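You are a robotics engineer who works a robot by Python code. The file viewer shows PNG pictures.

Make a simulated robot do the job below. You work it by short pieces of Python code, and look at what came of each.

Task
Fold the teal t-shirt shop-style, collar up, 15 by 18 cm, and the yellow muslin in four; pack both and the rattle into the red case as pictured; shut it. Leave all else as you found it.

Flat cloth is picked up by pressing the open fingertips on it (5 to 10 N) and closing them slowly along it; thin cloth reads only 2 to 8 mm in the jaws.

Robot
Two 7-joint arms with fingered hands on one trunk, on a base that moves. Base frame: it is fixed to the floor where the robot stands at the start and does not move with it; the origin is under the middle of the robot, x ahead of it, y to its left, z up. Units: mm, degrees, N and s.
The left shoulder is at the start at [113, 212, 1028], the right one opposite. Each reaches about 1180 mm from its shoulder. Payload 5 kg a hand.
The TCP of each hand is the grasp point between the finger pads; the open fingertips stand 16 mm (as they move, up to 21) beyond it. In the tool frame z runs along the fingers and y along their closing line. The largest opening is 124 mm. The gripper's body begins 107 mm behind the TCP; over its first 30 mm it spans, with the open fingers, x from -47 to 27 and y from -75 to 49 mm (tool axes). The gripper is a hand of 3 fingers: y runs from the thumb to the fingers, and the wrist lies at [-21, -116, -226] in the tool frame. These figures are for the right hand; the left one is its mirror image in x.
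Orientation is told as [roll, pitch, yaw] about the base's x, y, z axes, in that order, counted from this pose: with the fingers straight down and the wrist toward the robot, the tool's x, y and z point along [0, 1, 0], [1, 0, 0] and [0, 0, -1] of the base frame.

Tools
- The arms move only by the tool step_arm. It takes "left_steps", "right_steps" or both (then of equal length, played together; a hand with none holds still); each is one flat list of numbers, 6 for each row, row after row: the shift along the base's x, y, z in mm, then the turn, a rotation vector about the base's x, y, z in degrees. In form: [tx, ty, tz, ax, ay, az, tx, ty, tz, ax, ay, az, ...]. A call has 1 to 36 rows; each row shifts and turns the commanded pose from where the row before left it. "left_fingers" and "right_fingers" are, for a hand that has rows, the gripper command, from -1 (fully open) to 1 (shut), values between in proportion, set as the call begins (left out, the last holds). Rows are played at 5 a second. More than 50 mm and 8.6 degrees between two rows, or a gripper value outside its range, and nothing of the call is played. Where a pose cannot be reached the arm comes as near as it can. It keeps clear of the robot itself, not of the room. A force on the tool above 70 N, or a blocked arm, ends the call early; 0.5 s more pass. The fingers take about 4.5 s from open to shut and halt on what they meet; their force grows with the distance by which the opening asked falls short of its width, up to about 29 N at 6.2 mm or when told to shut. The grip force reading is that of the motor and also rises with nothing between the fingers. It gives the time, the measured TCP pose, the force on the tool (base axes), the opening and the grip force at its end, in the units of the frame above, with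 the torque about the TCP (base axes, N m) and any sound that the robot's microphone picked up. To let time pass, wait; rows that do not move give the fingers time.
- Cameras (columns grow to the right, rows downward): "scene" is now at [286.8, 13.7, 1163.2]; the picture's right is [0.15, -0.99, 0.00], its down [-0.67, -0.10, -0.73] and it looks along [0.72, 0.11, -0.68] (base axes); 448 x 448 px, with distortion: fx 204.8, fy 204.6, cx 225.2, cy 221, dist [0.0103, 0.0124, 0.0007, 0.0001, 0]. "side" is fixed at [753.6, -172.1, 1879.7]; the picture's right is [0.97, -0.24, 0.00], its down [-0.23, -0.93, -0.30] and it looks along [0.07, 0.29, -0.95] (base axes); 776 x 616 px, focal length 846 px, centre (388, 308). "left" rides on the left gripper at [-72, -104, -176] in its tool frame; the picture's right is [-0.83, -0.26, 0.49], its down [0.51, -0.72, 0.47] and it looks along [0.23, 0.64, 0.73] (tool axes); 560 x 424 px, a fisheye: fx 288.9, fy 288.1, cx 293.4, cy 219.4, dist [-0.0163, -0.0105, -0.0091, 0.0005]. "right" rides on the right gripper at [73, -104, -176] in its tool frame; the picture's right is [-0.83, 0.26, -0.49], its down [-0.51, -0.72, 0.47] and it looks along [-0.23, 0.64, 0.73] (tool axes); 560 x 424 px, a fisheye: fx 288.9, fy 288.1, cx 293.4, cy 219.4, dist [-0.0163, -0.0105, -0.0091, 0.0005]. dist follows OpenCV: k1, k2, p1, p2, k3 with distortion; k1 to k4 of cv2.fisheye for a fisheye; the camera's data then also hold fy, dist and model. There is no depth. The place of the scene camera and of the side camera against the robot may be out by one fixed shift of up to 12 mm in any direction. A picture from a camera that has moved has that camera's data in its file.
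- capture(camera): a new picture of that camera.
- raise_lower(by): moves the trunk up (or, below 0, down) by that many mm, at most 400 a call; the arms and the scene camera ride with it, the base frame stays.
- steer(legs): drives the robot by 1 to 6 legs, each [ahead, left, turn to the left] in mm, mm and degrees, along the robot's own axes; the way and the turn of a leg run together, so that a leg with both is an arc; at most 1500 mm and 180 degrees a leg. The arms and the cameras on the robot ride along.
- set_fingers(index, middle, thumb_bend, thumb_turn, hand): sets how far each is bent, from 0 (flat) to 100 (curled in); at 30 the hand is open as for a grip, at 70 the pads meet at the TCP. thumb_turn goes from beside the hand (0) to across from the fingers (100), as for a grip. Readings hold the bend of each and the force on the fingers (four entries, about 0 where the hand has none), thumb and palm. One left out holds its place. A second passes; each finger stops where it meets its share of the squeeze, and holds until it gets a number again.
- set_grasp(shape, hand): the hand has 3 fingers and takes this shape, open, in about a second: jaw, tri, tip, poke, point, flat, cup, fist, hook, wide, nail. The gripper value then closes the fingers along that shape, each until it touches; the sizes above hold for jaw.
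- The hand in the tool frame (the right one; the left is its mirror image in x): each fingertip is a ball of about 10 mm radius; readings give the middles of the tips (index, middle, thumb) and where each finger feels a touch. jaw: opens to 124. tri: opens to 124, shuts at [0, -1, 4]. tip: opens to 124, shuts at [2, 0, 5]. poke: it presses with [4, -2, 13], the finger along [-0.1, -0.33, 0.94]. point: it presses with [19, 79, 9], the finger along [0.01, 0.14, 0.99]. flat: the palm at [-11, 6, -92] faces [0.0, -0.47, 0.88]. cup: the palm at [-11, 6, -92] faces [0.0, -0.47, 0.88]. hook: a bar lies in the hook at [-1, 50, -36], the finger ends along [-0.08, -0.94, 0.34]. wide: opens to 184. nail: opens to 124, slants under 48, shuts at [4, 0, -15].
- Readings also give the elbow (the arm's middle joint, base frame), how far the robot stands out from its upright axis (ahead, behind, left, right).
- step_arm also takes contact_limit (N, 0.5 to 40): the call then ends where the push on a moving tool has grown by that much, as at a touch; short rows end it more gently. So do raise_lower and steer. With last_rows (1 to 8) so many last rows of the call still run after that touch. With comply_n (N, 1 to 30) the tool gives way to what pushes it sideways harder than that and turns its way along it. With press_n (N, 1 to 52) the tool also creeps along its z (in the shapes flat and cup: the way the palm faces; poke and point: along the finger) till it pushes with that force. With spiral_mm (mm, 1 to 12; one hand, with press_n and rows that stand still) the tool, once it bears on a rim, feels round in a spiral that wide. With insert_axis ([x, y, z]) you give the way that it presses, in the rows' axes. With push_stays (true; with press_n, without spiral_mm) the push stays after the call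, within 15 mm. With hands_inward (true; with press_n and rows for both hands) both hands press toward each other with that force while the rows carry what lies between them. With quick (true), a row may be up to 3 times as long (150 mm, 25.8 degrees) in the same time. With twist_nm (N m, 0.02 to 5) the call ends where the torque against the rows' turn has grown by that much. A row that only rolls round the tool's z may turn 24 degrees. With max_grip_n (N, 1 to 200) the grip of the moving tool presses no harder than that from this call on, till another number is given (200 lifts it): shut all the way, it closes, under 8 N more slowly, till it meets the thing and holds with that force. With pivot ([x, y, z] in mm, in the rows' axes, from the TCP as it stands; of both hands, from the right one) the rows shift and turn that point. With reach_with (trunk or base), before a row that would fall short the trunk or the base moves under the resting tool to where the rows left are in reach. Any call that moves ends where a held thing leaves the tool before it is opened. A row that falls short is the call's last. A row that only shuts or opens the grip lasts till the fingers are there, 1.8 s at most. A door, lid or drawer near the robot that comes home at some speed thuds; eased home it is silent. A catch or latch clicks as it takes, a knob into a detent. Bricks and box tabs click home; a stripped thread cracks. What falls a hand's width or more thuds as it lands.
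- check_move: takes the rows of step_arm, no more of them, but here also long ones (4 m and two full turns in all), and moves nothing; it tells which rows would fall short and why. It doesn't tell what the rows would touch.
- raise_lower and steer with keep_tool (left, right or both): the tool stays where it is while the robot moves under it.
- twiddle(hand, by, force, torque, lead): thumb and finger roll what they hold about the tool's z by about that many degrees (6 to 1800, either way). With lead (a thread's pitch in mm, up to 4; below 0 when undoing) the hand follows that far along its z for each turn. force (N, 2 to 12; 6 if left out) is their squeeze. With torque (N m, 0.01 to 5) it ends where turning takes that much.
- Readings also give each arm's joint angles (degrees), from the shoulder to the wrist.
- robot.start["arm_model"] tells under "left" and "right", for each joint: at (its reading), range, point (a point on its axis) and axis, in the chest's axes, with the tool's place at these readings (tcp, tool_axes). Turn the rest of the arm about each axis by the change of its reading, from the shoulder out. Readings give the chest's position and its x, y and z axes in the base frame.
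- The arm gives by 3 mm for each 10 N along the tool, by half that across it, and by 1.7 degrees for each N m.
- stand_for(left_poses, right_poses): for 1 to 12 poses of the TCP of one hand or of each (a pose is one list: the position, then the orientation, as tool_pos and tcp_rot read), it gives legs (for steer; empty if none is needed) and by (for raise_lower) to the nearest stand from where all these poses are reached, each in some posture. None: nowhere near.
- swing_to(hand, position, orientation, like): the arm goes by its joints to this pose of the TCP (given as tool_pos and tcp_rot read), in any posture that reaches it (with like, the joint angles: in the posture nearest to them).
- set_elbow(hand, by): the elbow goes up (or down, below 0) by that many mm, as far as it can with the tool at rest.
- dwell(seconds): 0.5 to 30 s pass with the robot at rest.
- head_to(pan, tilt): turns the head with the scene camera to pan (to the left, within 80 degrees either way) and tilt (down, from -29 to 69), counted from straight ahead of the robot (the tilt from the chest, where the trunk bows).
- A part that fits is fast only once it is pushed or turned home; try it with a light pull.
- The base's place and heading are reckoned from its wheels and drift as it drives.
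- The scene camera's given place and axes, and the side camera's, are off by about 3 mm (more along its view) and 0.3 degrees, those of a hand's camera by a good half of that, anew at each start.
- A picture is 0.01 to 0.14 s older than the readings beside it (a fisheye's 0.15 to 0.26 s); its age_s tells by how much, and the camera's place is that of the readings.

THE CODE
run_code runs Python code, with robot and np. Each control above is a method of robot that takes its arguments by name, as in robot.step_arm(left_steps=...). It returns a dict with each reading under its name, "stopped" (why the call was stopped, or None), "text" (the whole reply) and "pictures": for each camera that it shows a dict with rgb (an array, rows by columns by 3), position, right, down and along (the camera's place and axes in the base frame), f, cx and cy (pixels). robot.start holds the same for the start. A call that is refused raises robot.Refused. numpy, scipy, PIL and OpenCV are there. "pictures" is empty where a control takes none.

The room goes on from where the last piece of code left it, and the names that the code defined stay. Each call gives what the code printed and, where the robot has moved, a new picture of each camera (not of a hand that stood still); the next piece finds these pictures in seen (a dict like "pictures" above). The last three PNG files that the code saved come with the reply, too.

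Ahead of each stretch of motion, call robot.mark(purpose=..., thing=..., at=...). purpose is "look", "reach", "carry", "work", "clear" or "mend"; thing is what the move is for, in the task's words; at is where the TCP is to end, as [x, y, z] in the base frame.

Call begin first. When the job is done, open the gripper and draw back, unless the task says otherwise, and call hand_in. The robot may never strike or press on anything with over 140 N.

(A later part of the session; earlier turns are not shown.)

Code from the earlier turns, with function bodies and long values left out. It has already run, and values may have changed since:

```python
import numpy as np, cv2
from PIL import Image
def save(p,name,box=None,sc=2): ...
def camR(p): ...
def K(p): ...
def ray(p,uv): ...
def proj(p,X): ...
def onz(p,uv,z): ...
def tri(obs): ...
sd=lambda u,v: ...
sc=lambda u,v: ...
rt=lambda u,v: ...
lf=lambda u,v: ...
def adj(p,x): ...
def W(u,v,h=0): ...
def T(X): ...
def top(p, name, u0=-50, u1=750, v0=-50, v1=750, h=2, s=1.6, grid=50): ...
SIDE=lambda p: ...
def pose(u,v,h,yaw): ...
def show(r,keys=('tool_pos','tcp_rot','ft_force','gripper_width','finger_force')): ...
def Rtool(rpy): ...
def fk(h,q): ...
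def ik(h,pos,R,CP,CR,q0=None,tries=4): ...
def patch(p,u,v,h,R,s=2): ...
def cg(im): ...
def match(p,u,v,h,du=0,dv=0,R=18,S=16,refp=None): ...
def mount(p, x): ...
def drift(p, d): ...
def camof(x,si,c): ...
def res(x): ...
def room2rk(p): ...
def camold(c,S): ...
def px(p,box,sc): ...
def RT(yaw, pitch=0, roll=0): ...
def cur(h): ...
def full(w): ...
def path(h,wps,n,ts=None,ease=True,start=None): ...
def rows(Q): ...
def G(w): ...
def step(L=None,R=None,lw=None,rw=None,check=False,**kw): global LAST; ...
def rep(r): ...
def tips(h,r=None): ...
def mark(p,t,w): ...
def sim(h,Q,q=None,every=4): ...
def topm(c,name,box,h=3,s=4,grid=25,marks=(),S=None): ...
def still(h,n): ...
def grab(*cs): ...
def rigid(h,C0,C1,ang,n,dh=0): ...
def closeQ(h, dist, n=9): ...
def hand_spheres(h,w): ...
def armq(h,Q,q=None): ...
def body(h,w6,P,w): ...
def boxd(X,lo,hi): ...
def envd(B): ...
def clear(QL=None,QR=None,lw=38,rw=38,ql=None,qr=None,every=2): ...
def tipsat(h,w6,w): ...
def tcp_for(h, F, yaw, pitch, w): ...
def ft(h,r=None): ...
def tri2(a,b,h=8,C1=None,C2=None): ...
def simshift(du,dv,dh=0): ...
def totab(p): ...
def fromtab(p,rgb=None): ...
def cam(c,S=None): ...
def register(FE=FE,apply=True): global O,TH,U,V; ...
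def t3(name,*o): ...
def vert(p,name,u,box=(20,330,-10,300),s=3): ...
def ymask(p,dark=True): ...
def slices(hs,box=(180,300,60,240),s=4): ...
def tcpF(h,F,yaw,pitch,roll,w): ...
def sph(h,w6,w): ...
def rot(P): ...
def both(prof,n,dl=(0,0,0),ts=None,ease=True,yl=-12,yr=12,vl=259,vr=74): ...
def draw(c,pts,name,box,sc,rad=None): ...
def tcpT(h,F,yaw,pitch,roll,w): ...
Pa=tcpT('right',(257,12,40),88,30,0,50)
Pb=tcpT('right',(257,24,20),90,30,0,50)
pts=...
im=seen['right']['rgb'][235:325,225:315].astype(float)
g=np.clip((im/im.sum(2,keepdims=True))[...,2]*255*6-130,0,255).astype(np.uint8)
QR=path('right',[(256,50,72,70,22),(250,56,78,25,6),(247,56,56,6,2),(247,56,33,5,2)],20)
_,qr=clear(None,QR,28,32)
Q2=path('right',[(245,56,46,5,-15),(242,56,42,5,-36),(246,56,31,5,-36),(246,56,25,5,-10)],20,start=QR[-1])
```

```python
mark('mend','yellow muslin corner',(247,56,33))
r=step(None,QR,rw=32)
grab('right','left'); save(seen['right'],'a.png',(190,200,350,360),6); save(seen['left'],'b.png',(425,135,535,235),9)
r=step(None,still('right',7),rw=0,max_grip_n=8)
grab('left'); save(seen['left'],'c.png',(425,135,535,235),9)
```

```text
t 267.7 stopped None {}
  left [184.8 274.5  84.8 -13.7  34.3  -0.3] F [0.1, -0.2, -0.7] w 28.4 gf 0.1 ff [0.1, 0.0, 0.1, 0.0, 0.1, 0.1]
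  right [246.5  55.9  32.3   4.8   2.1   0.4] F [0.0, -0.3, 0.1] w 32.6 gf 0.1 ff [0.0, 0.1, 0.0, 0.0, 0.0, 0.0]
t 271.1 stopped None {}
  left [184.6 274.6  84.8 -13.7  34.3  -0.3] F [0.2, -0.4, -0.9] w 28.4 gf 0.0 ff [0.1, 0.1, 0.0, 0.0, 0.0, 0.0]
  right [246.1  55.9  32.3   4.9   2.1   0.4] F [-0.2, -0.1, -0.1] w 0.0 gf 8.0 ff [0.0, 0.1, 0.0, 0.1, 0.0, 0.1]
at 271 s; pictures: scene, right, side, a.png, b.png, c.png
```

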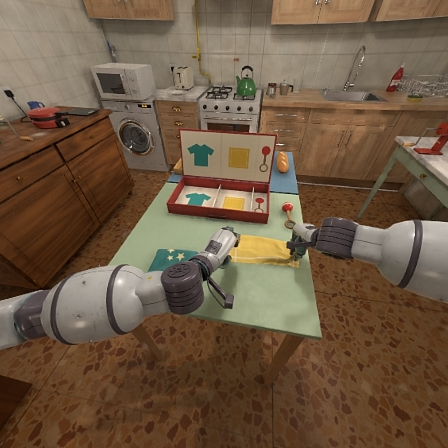

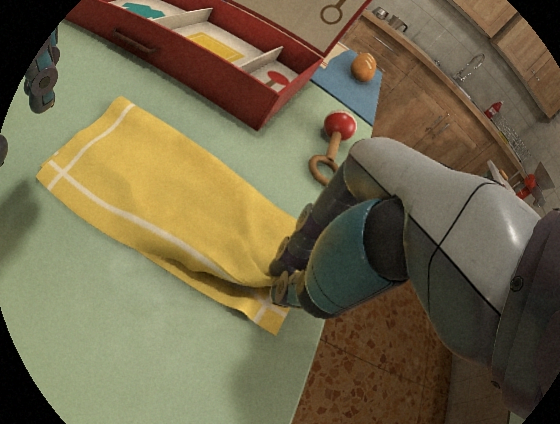

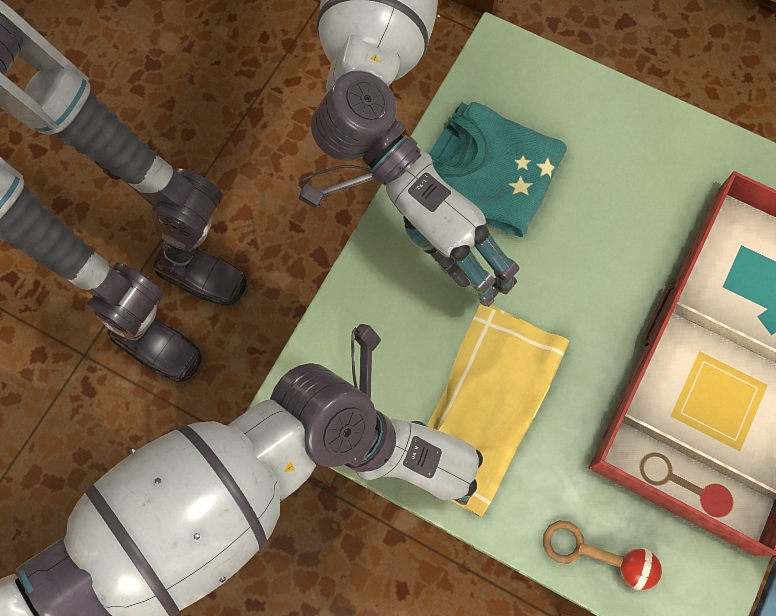

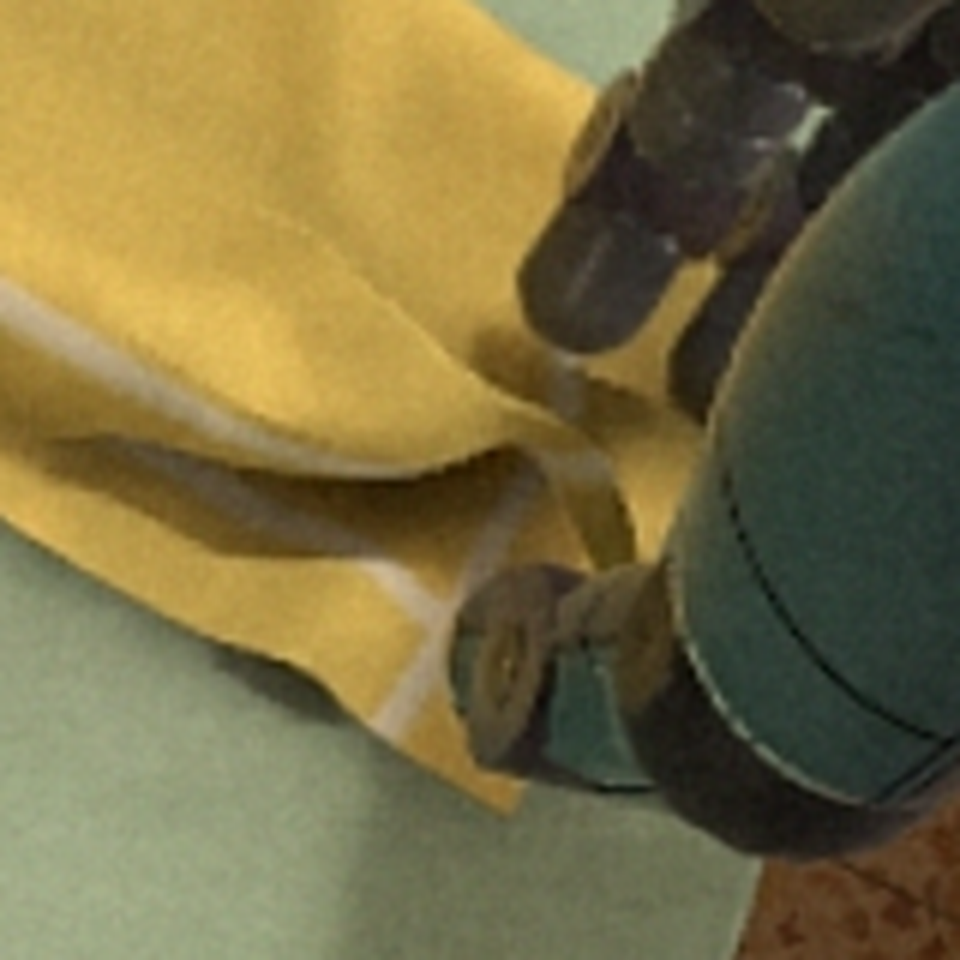

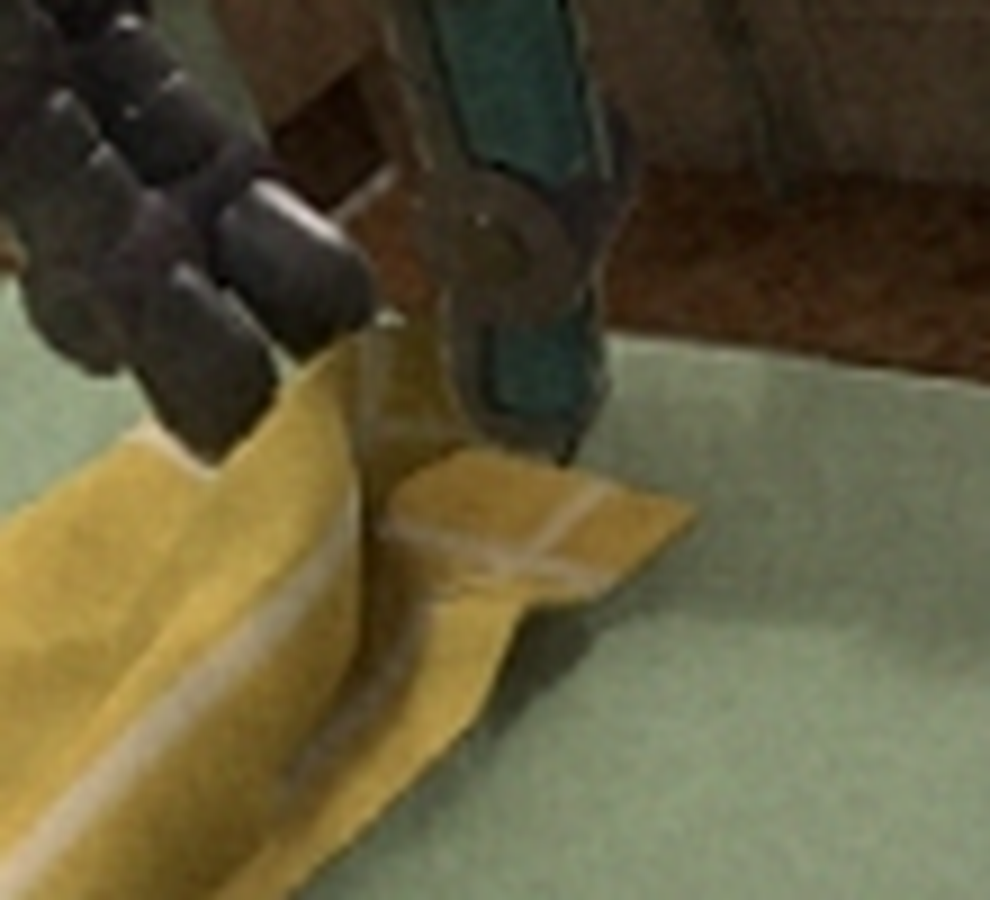

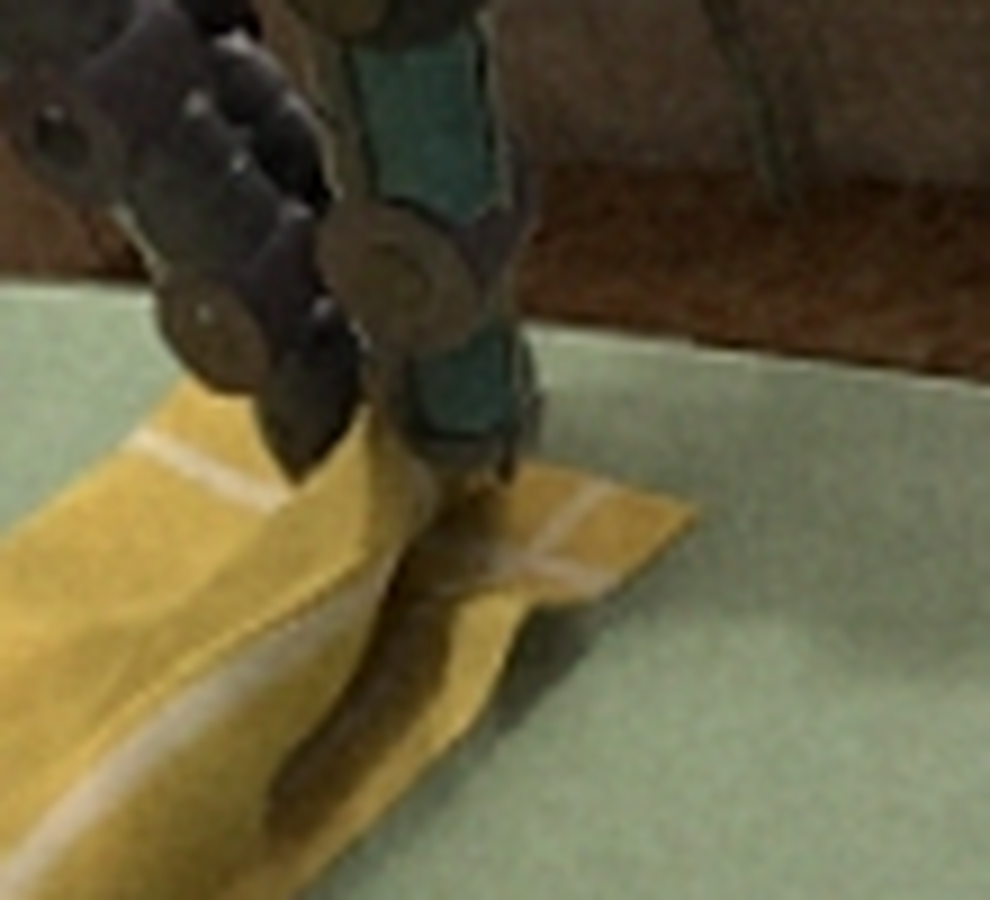

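```python
Q2=path('right',[(248,56,48,5,-14),(247,56,48,5,-40)],11)
r=step(None,Q2)
grab('left','right','scene'); save(seen['left'],'a.png',(425,125,535,235),9); save(seen['right'],'b.png',(170,200,330,380),6); save(seen['scene'],'c.png',(268,232,312,274),20)
```

```text
t 276.8 stopped None {}
  left [184.7 274.5  84.8 -13.7  34.3  -0.3] F [0.2, -0.5, -0.5] w 28.4 gf 0.0 ff [0.0, 0.0, 0.0, 0.0, 0.0, 0.0]
  right [246.2  56.1  48.2   4.7 -39.8  -0.5] F [0.0, 0.1, -0.4] w 0.0 gf 7.4 ff [0.1, 0.0, 0.1, 0.0, 0.0, 0.0]
at 277 s; pictures: scene, right, side, a.png, b.png, c.png
```

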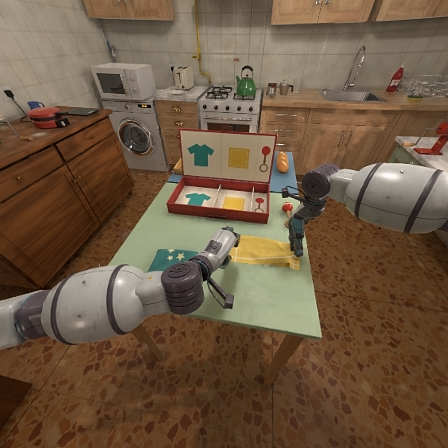

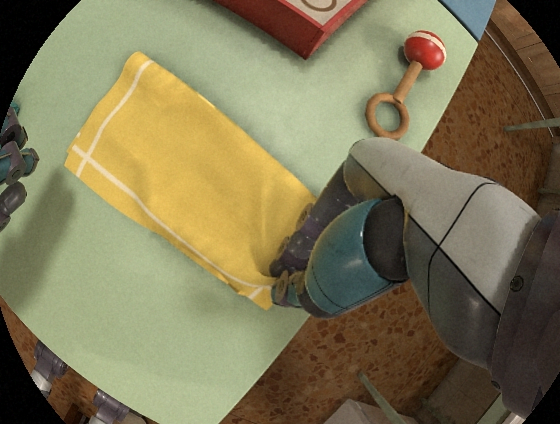

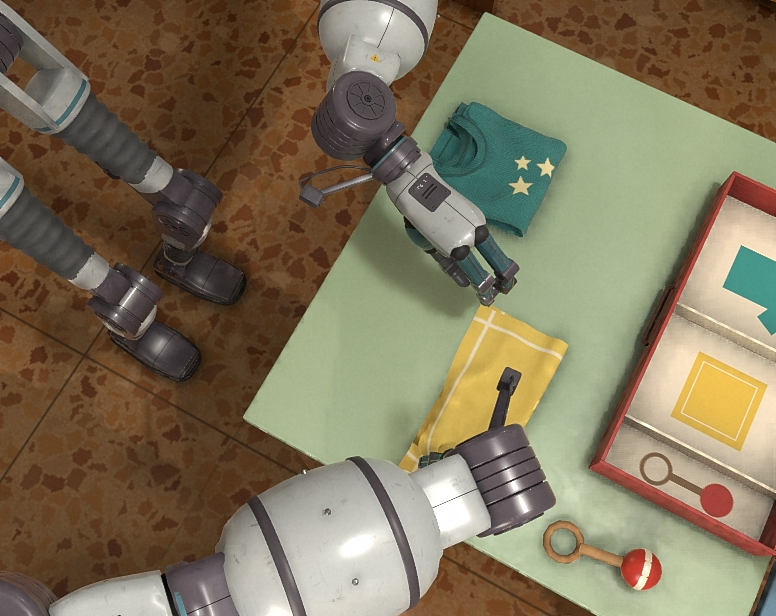

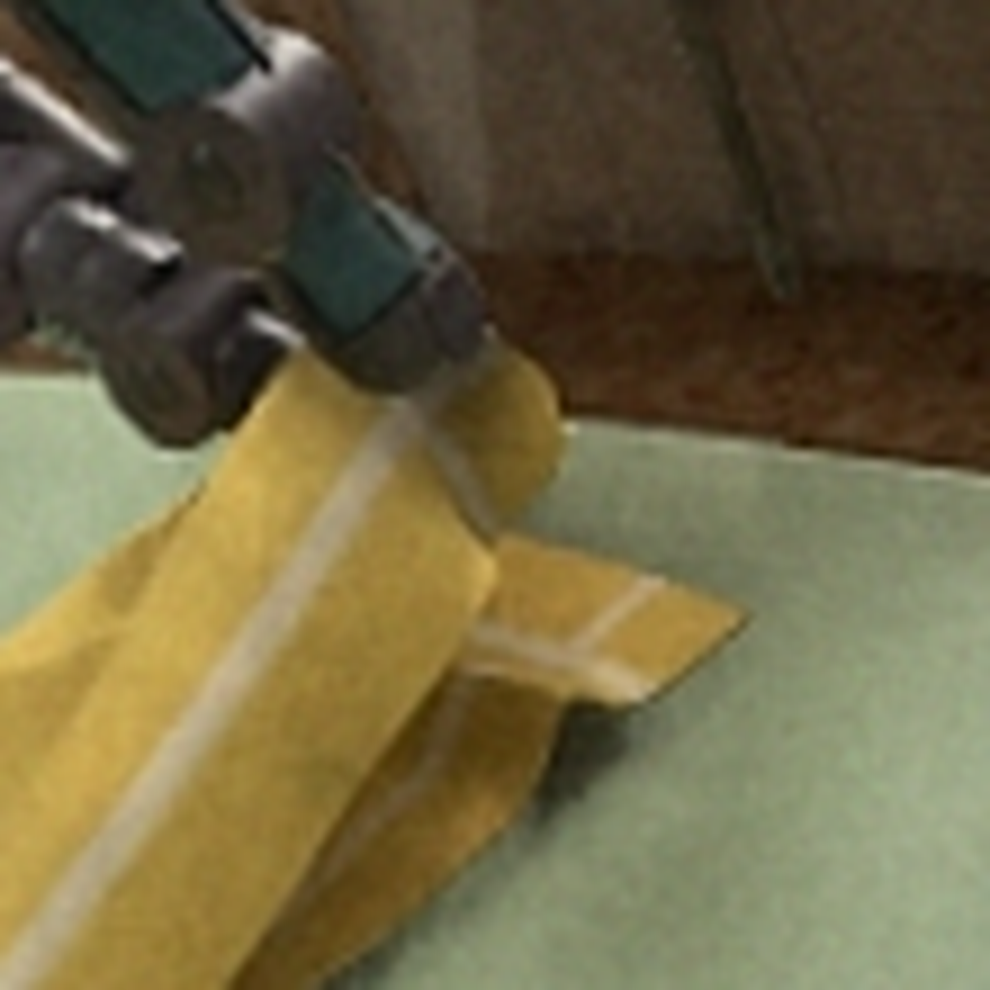

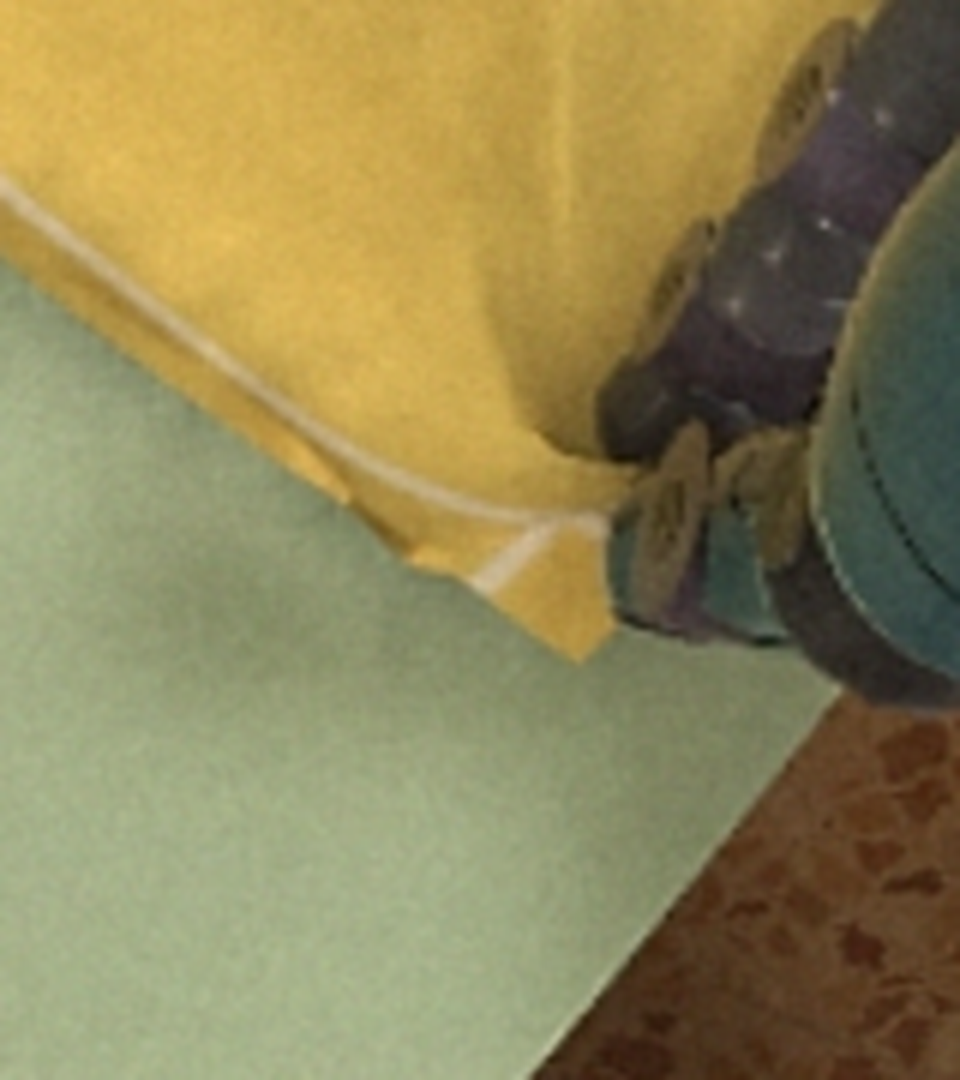

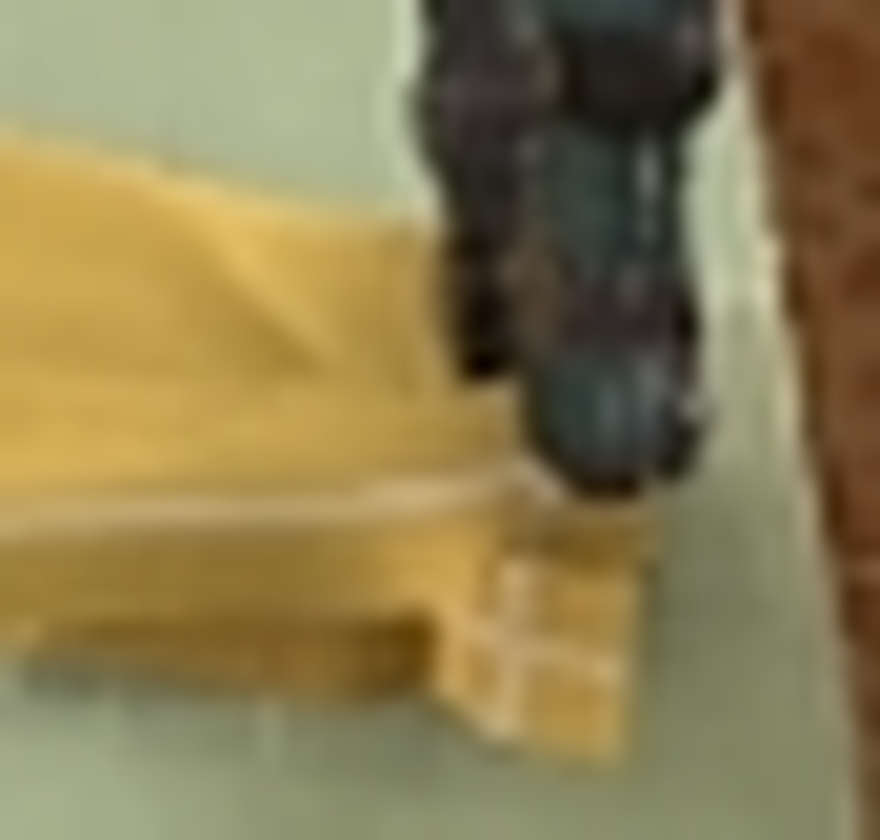

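```python
pl=px(cam('left'),(425,125),9); pr=px(cam('right'),(170,200),6); ps=px(cam('scene'),(268,232),20)
t3('A',pl(750,612),pr(580,662),ps(620,765)); t3('cross',pl(410,420),ps(520,470)); t3('stub',pl(497,535),ps(515,560)); t3('B',pl(565,450),ps(655,535)); t3('lipL',pl(497,575),pr(410,562),ps(435,615))
print(tips('right').round(1)); topm('right','a.png',(160,380,20,320),h=2,s=3.5,grid=20)
```

```text
A [202.  41.   4.] [array([ 1.3, -0.6]), array([-0.8, -1.3]), array([-0.1, -0.3])]
cross [232.  63.  41.] [array([ 0., -0.]), array([-0., -0.])]
stub [227.  61.  23.] [array([ 0.1, -0. ]), array([-0. , -0.1])]
B [239.  34.  19.] [array([-0.5, -0.1]), array([0.1, 0.1])]
lipL [208.  77.  31.] [array([0.6, 0.1]), array([0., 0.]), array([-0.1, -0.2])]
[[245.4  64.9  40.1]
 [246.   40.5  42.7]
 [235.2  54.   51.2]]
at 277 s; pictures: a.png
```

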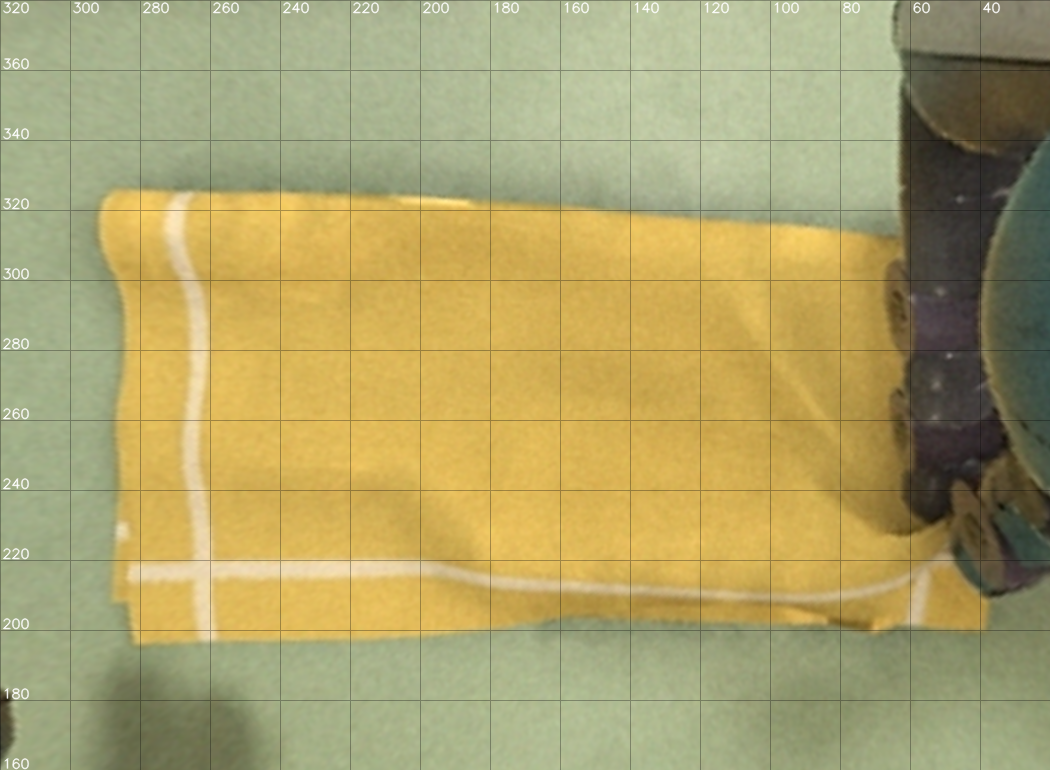

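```python
Q=path('right',[(244,56,37,5,-43),(247,56,29,5,-36),(253,56,27,5,-15),(254,56,25,5,0)],18,ts=np.array([.2,.4,.75,1]))
r=step(None,Q)
grab('left','right','scene'); save(seen['left'],'a.png',(425,125,535,235),9); save(seen['right'],'b.png',(170,200,330,380),6); save(seen['scene'],'c.png',(268,232,312,274),20); print(tips('right').round(1))
```

```text
t 280.8 stopped None {}
  left [184.6 274.6  84.8 -13.7  34.3  -0.3] F [0.0, -0.3, -0.4] w 28.4 gf 0.0 ff [0.1, 0.1, 0.0, 0.0, 0.0, 0.0]
  right [254.7  55.9  24.8   5.1  -0.1   0.1] F [-0.1, 0.3, -0.3] w 0.0 gf 7.4 ff [0.0, 0.0, 0.1, 0.0, 0.0, 0.0]
[[259.   65.3  18.6]
 [258.5  40.7  19.5]
 [244.3  53.8  20. ]]
at 281 s; pictures: scene, right, side, a.png, b.png, c.png
```

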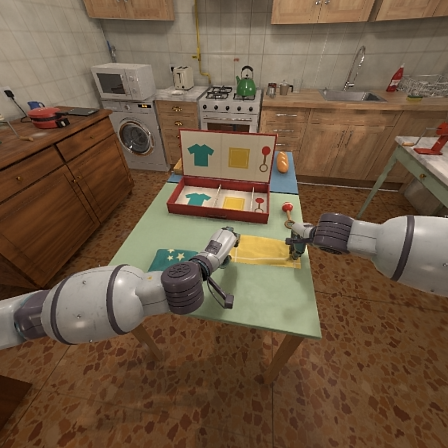

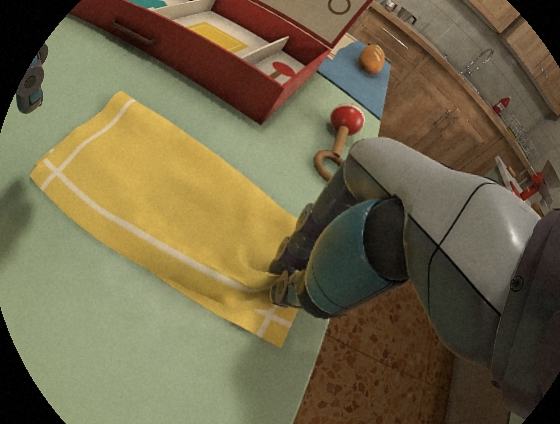

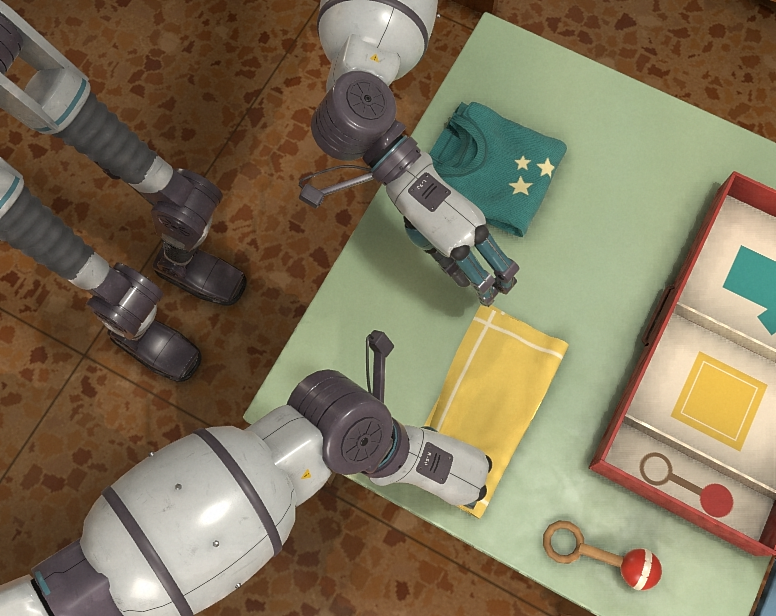

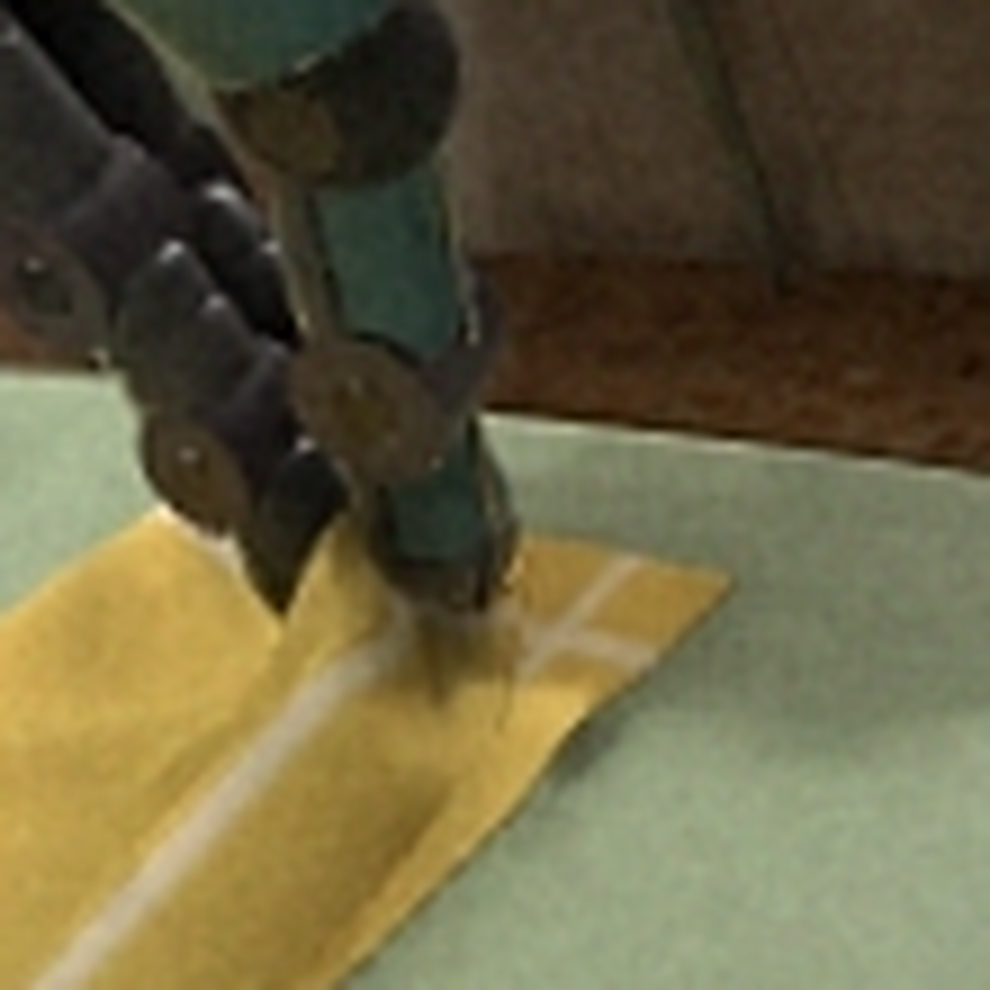

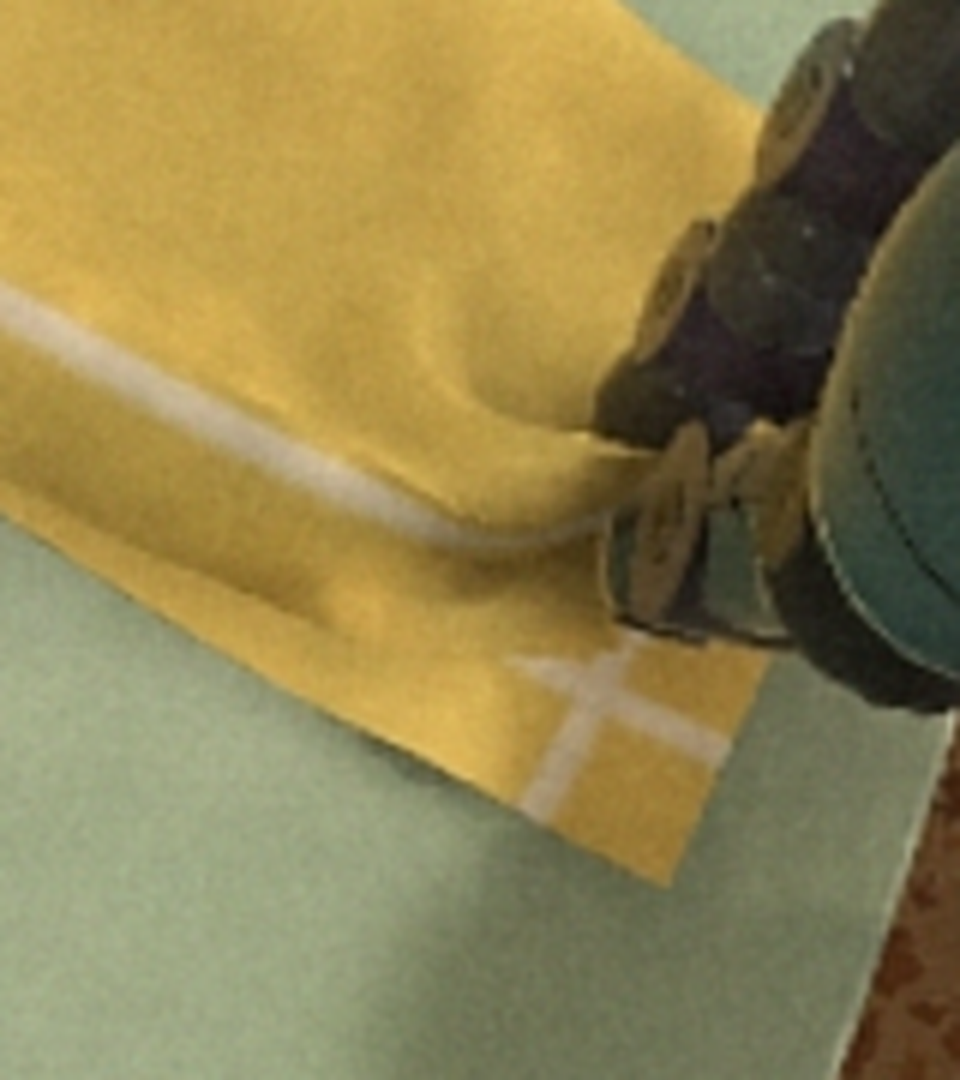

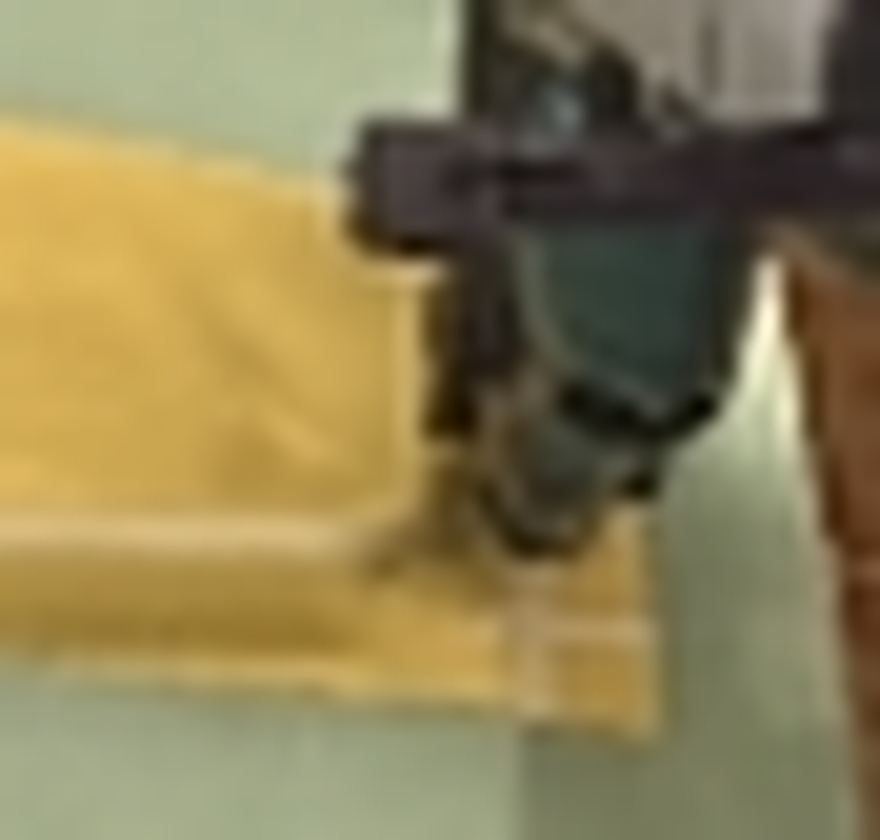

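```python
r=step(None,still('right',4),press_n=1.5); print(ft('right'))
Q=closeQ('right',-15,7)
r=step(None,Q,rw=24,press_n=1.5); print(tips('right').round(1))
grab('left','right','scene'); save(seen['left'],'a.png',(425,125,535,235),9); save(seen['right'],'b.png',(170,200,330,380),6); save(seen['scene'],'c.png',(268,232,312,274),20)
```

```text
t 281.8 stopped None {}
  left [184.5 274.5  84.8 -13.7  34.3  -0.3] F [0.0, -0.1, -0.4] w 28.4 gf 0.2 ff [0.0, 0.0, 0.0, 0.0, 0.0, 0.1]
  right [254.6  56.1  23.2   5.1  -0.1   0.1] F [-0.2, 0.3, 0.6] w 0.0 gf 8.5 ff [0.0, 0.0, 0.1, 0.0, 0.1, 0.1]
(array([-0.3,  0.1,  0.6]), array([-0. , -0.1, -0. ]))
t 283.6 stopped None {}
  left [184.6 274.6  84.8 -13.7  34.3  -0.3] F [0.1, -0.3, -0.4] w 28.4 gf 0.0 ff [0.0, 0.0, 0.0, 0.0, 0.1, 0.0]
  right [238.5  54.6  19.8   5.1  -0.1   0.1] F [-0.1, 0.0, -0.5] w 24.7 gf 0.0 ff [0.0, 0.1, 0.0, 0.0, 0.0, 0.0]
[[259.5  64.8  15.6]
 [261.5  40.3  14.6]
 [215.3  52.9  16.4]]
at 284 s; pictures: scene, right, side, a.png, b.png, c.png
```

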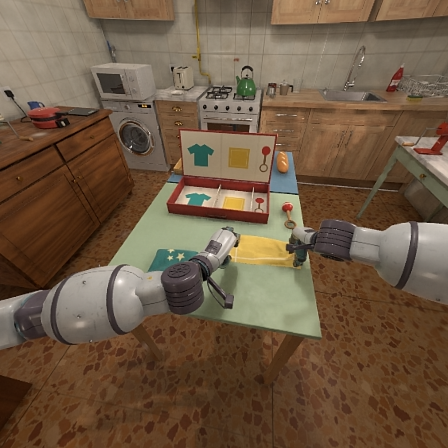

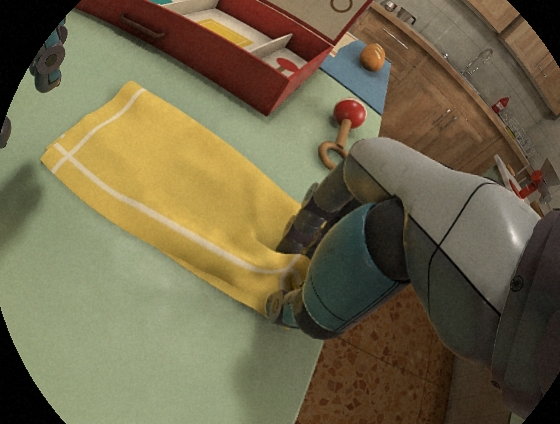

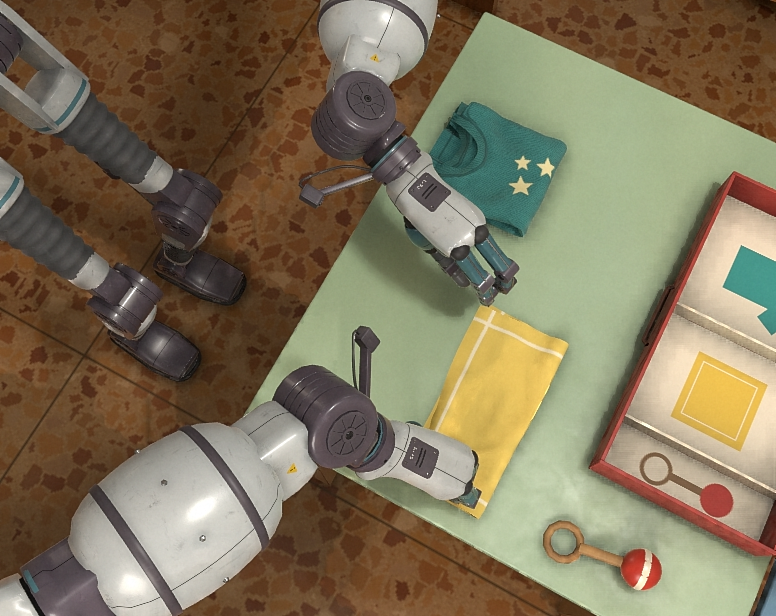

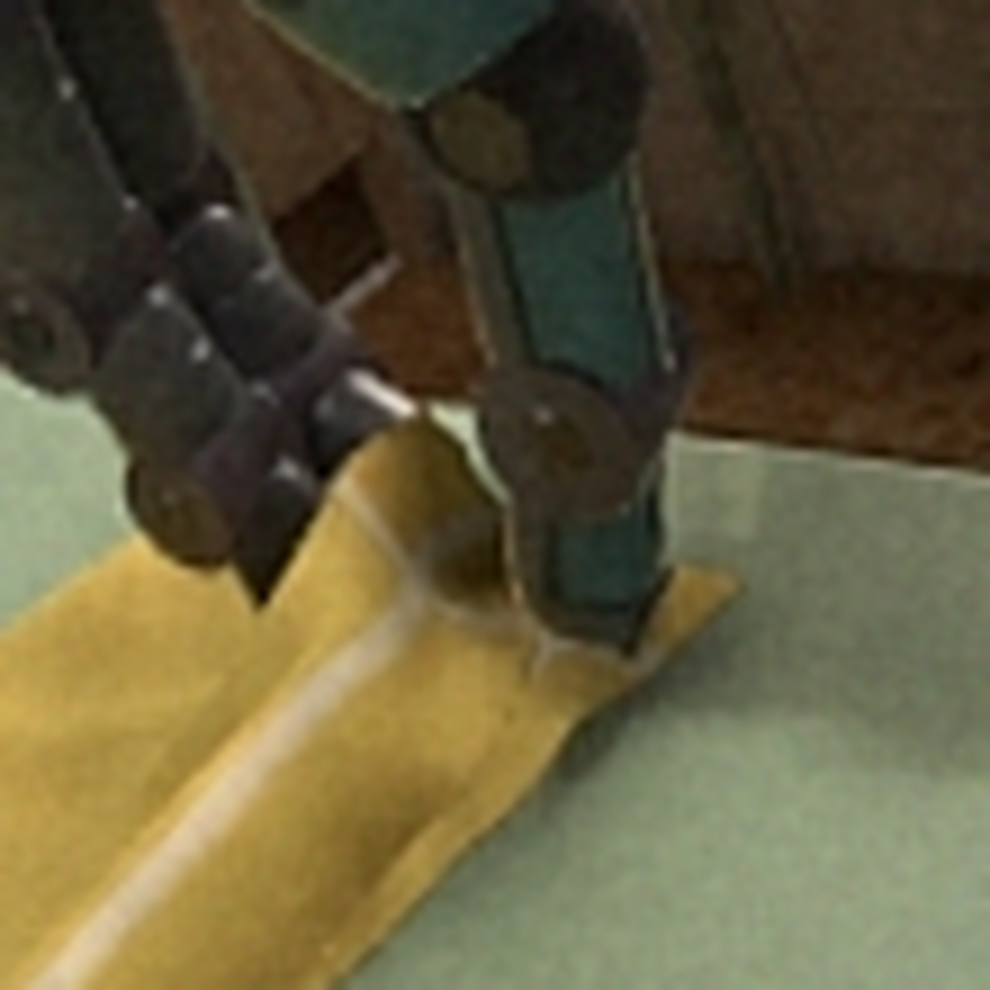

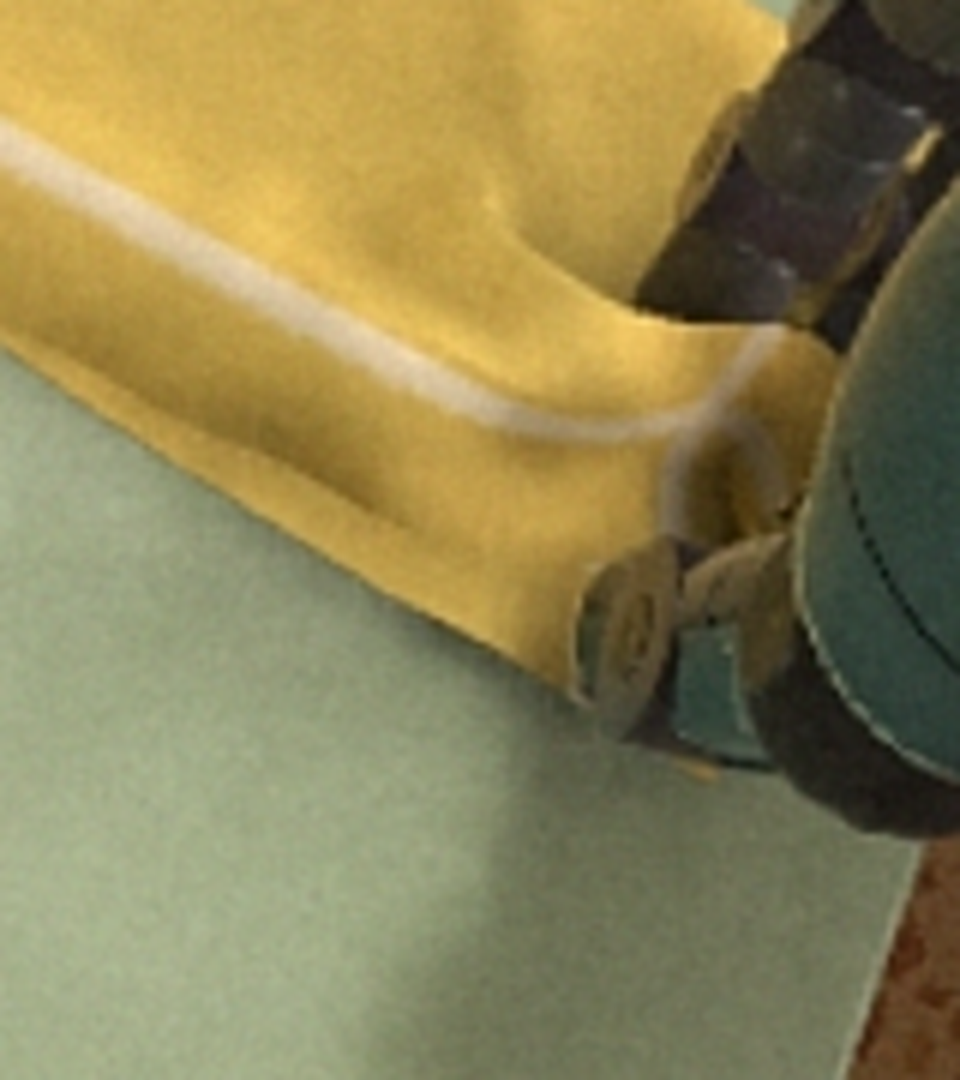

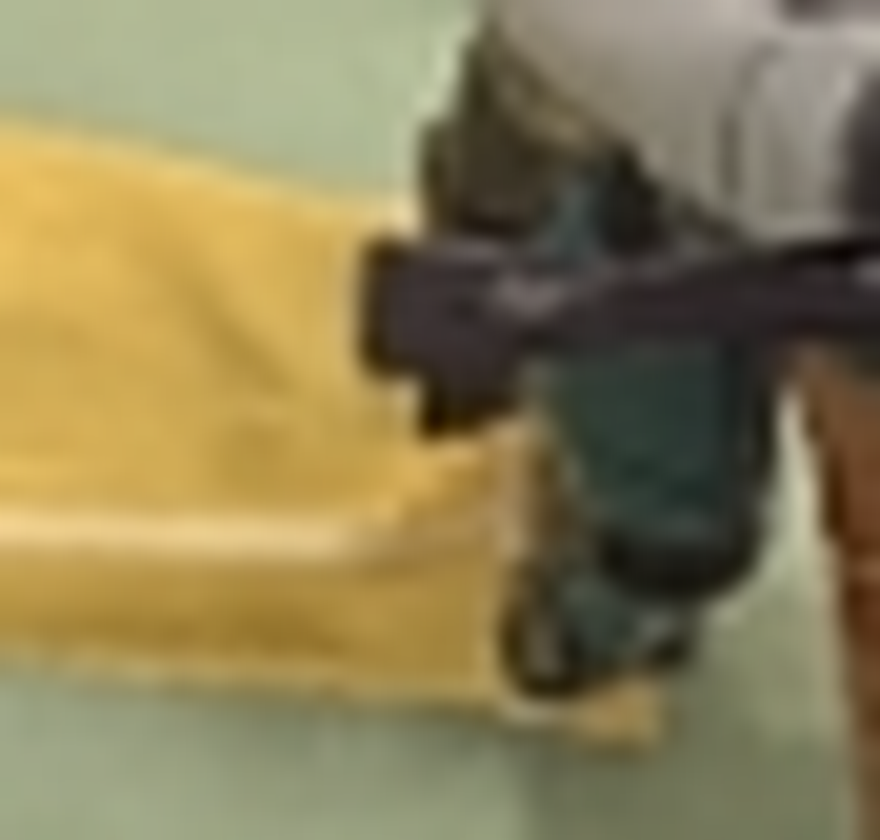

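```python
r=step(None,path('right',[(240,54,36,5,0),(251,52,42,5,1)],6),rw=18)
grab('left','right','scene'); save(seen['left'],'a.png',(425,125,535,235),9); save(seen['right'],'b.png',(170,200,330,380),6); topm('scene','c.png',(180,340,20,180),h=4,s=6,grid=20); print(tips('right').round(1))
```

```text
t 285.4 stopped None {}
  left [184.5 274.5  84.9 -13.7  34.3  -0.3] F [0.0, -0.2, -0.4] w 28.4 gf 0.1 ff [0.1, 0.0, 0.0, 0.0, 0.0, 0.1]
  right [251.4  52.2  42.4   5.1   0.7   0.2] F [0.0, 0.2, -0.6] w 19.7 gf 0.1 ff [0.1, 0.0, 0.0, 0.1, 0.1, 0.0]
[[269.9  61.8  37.6]
 [272.   37.9  37.7]
 [231.6  50.1  40.1]]
at 285 s; pictures: scene, right, side, a.png, b.png, c.png
```

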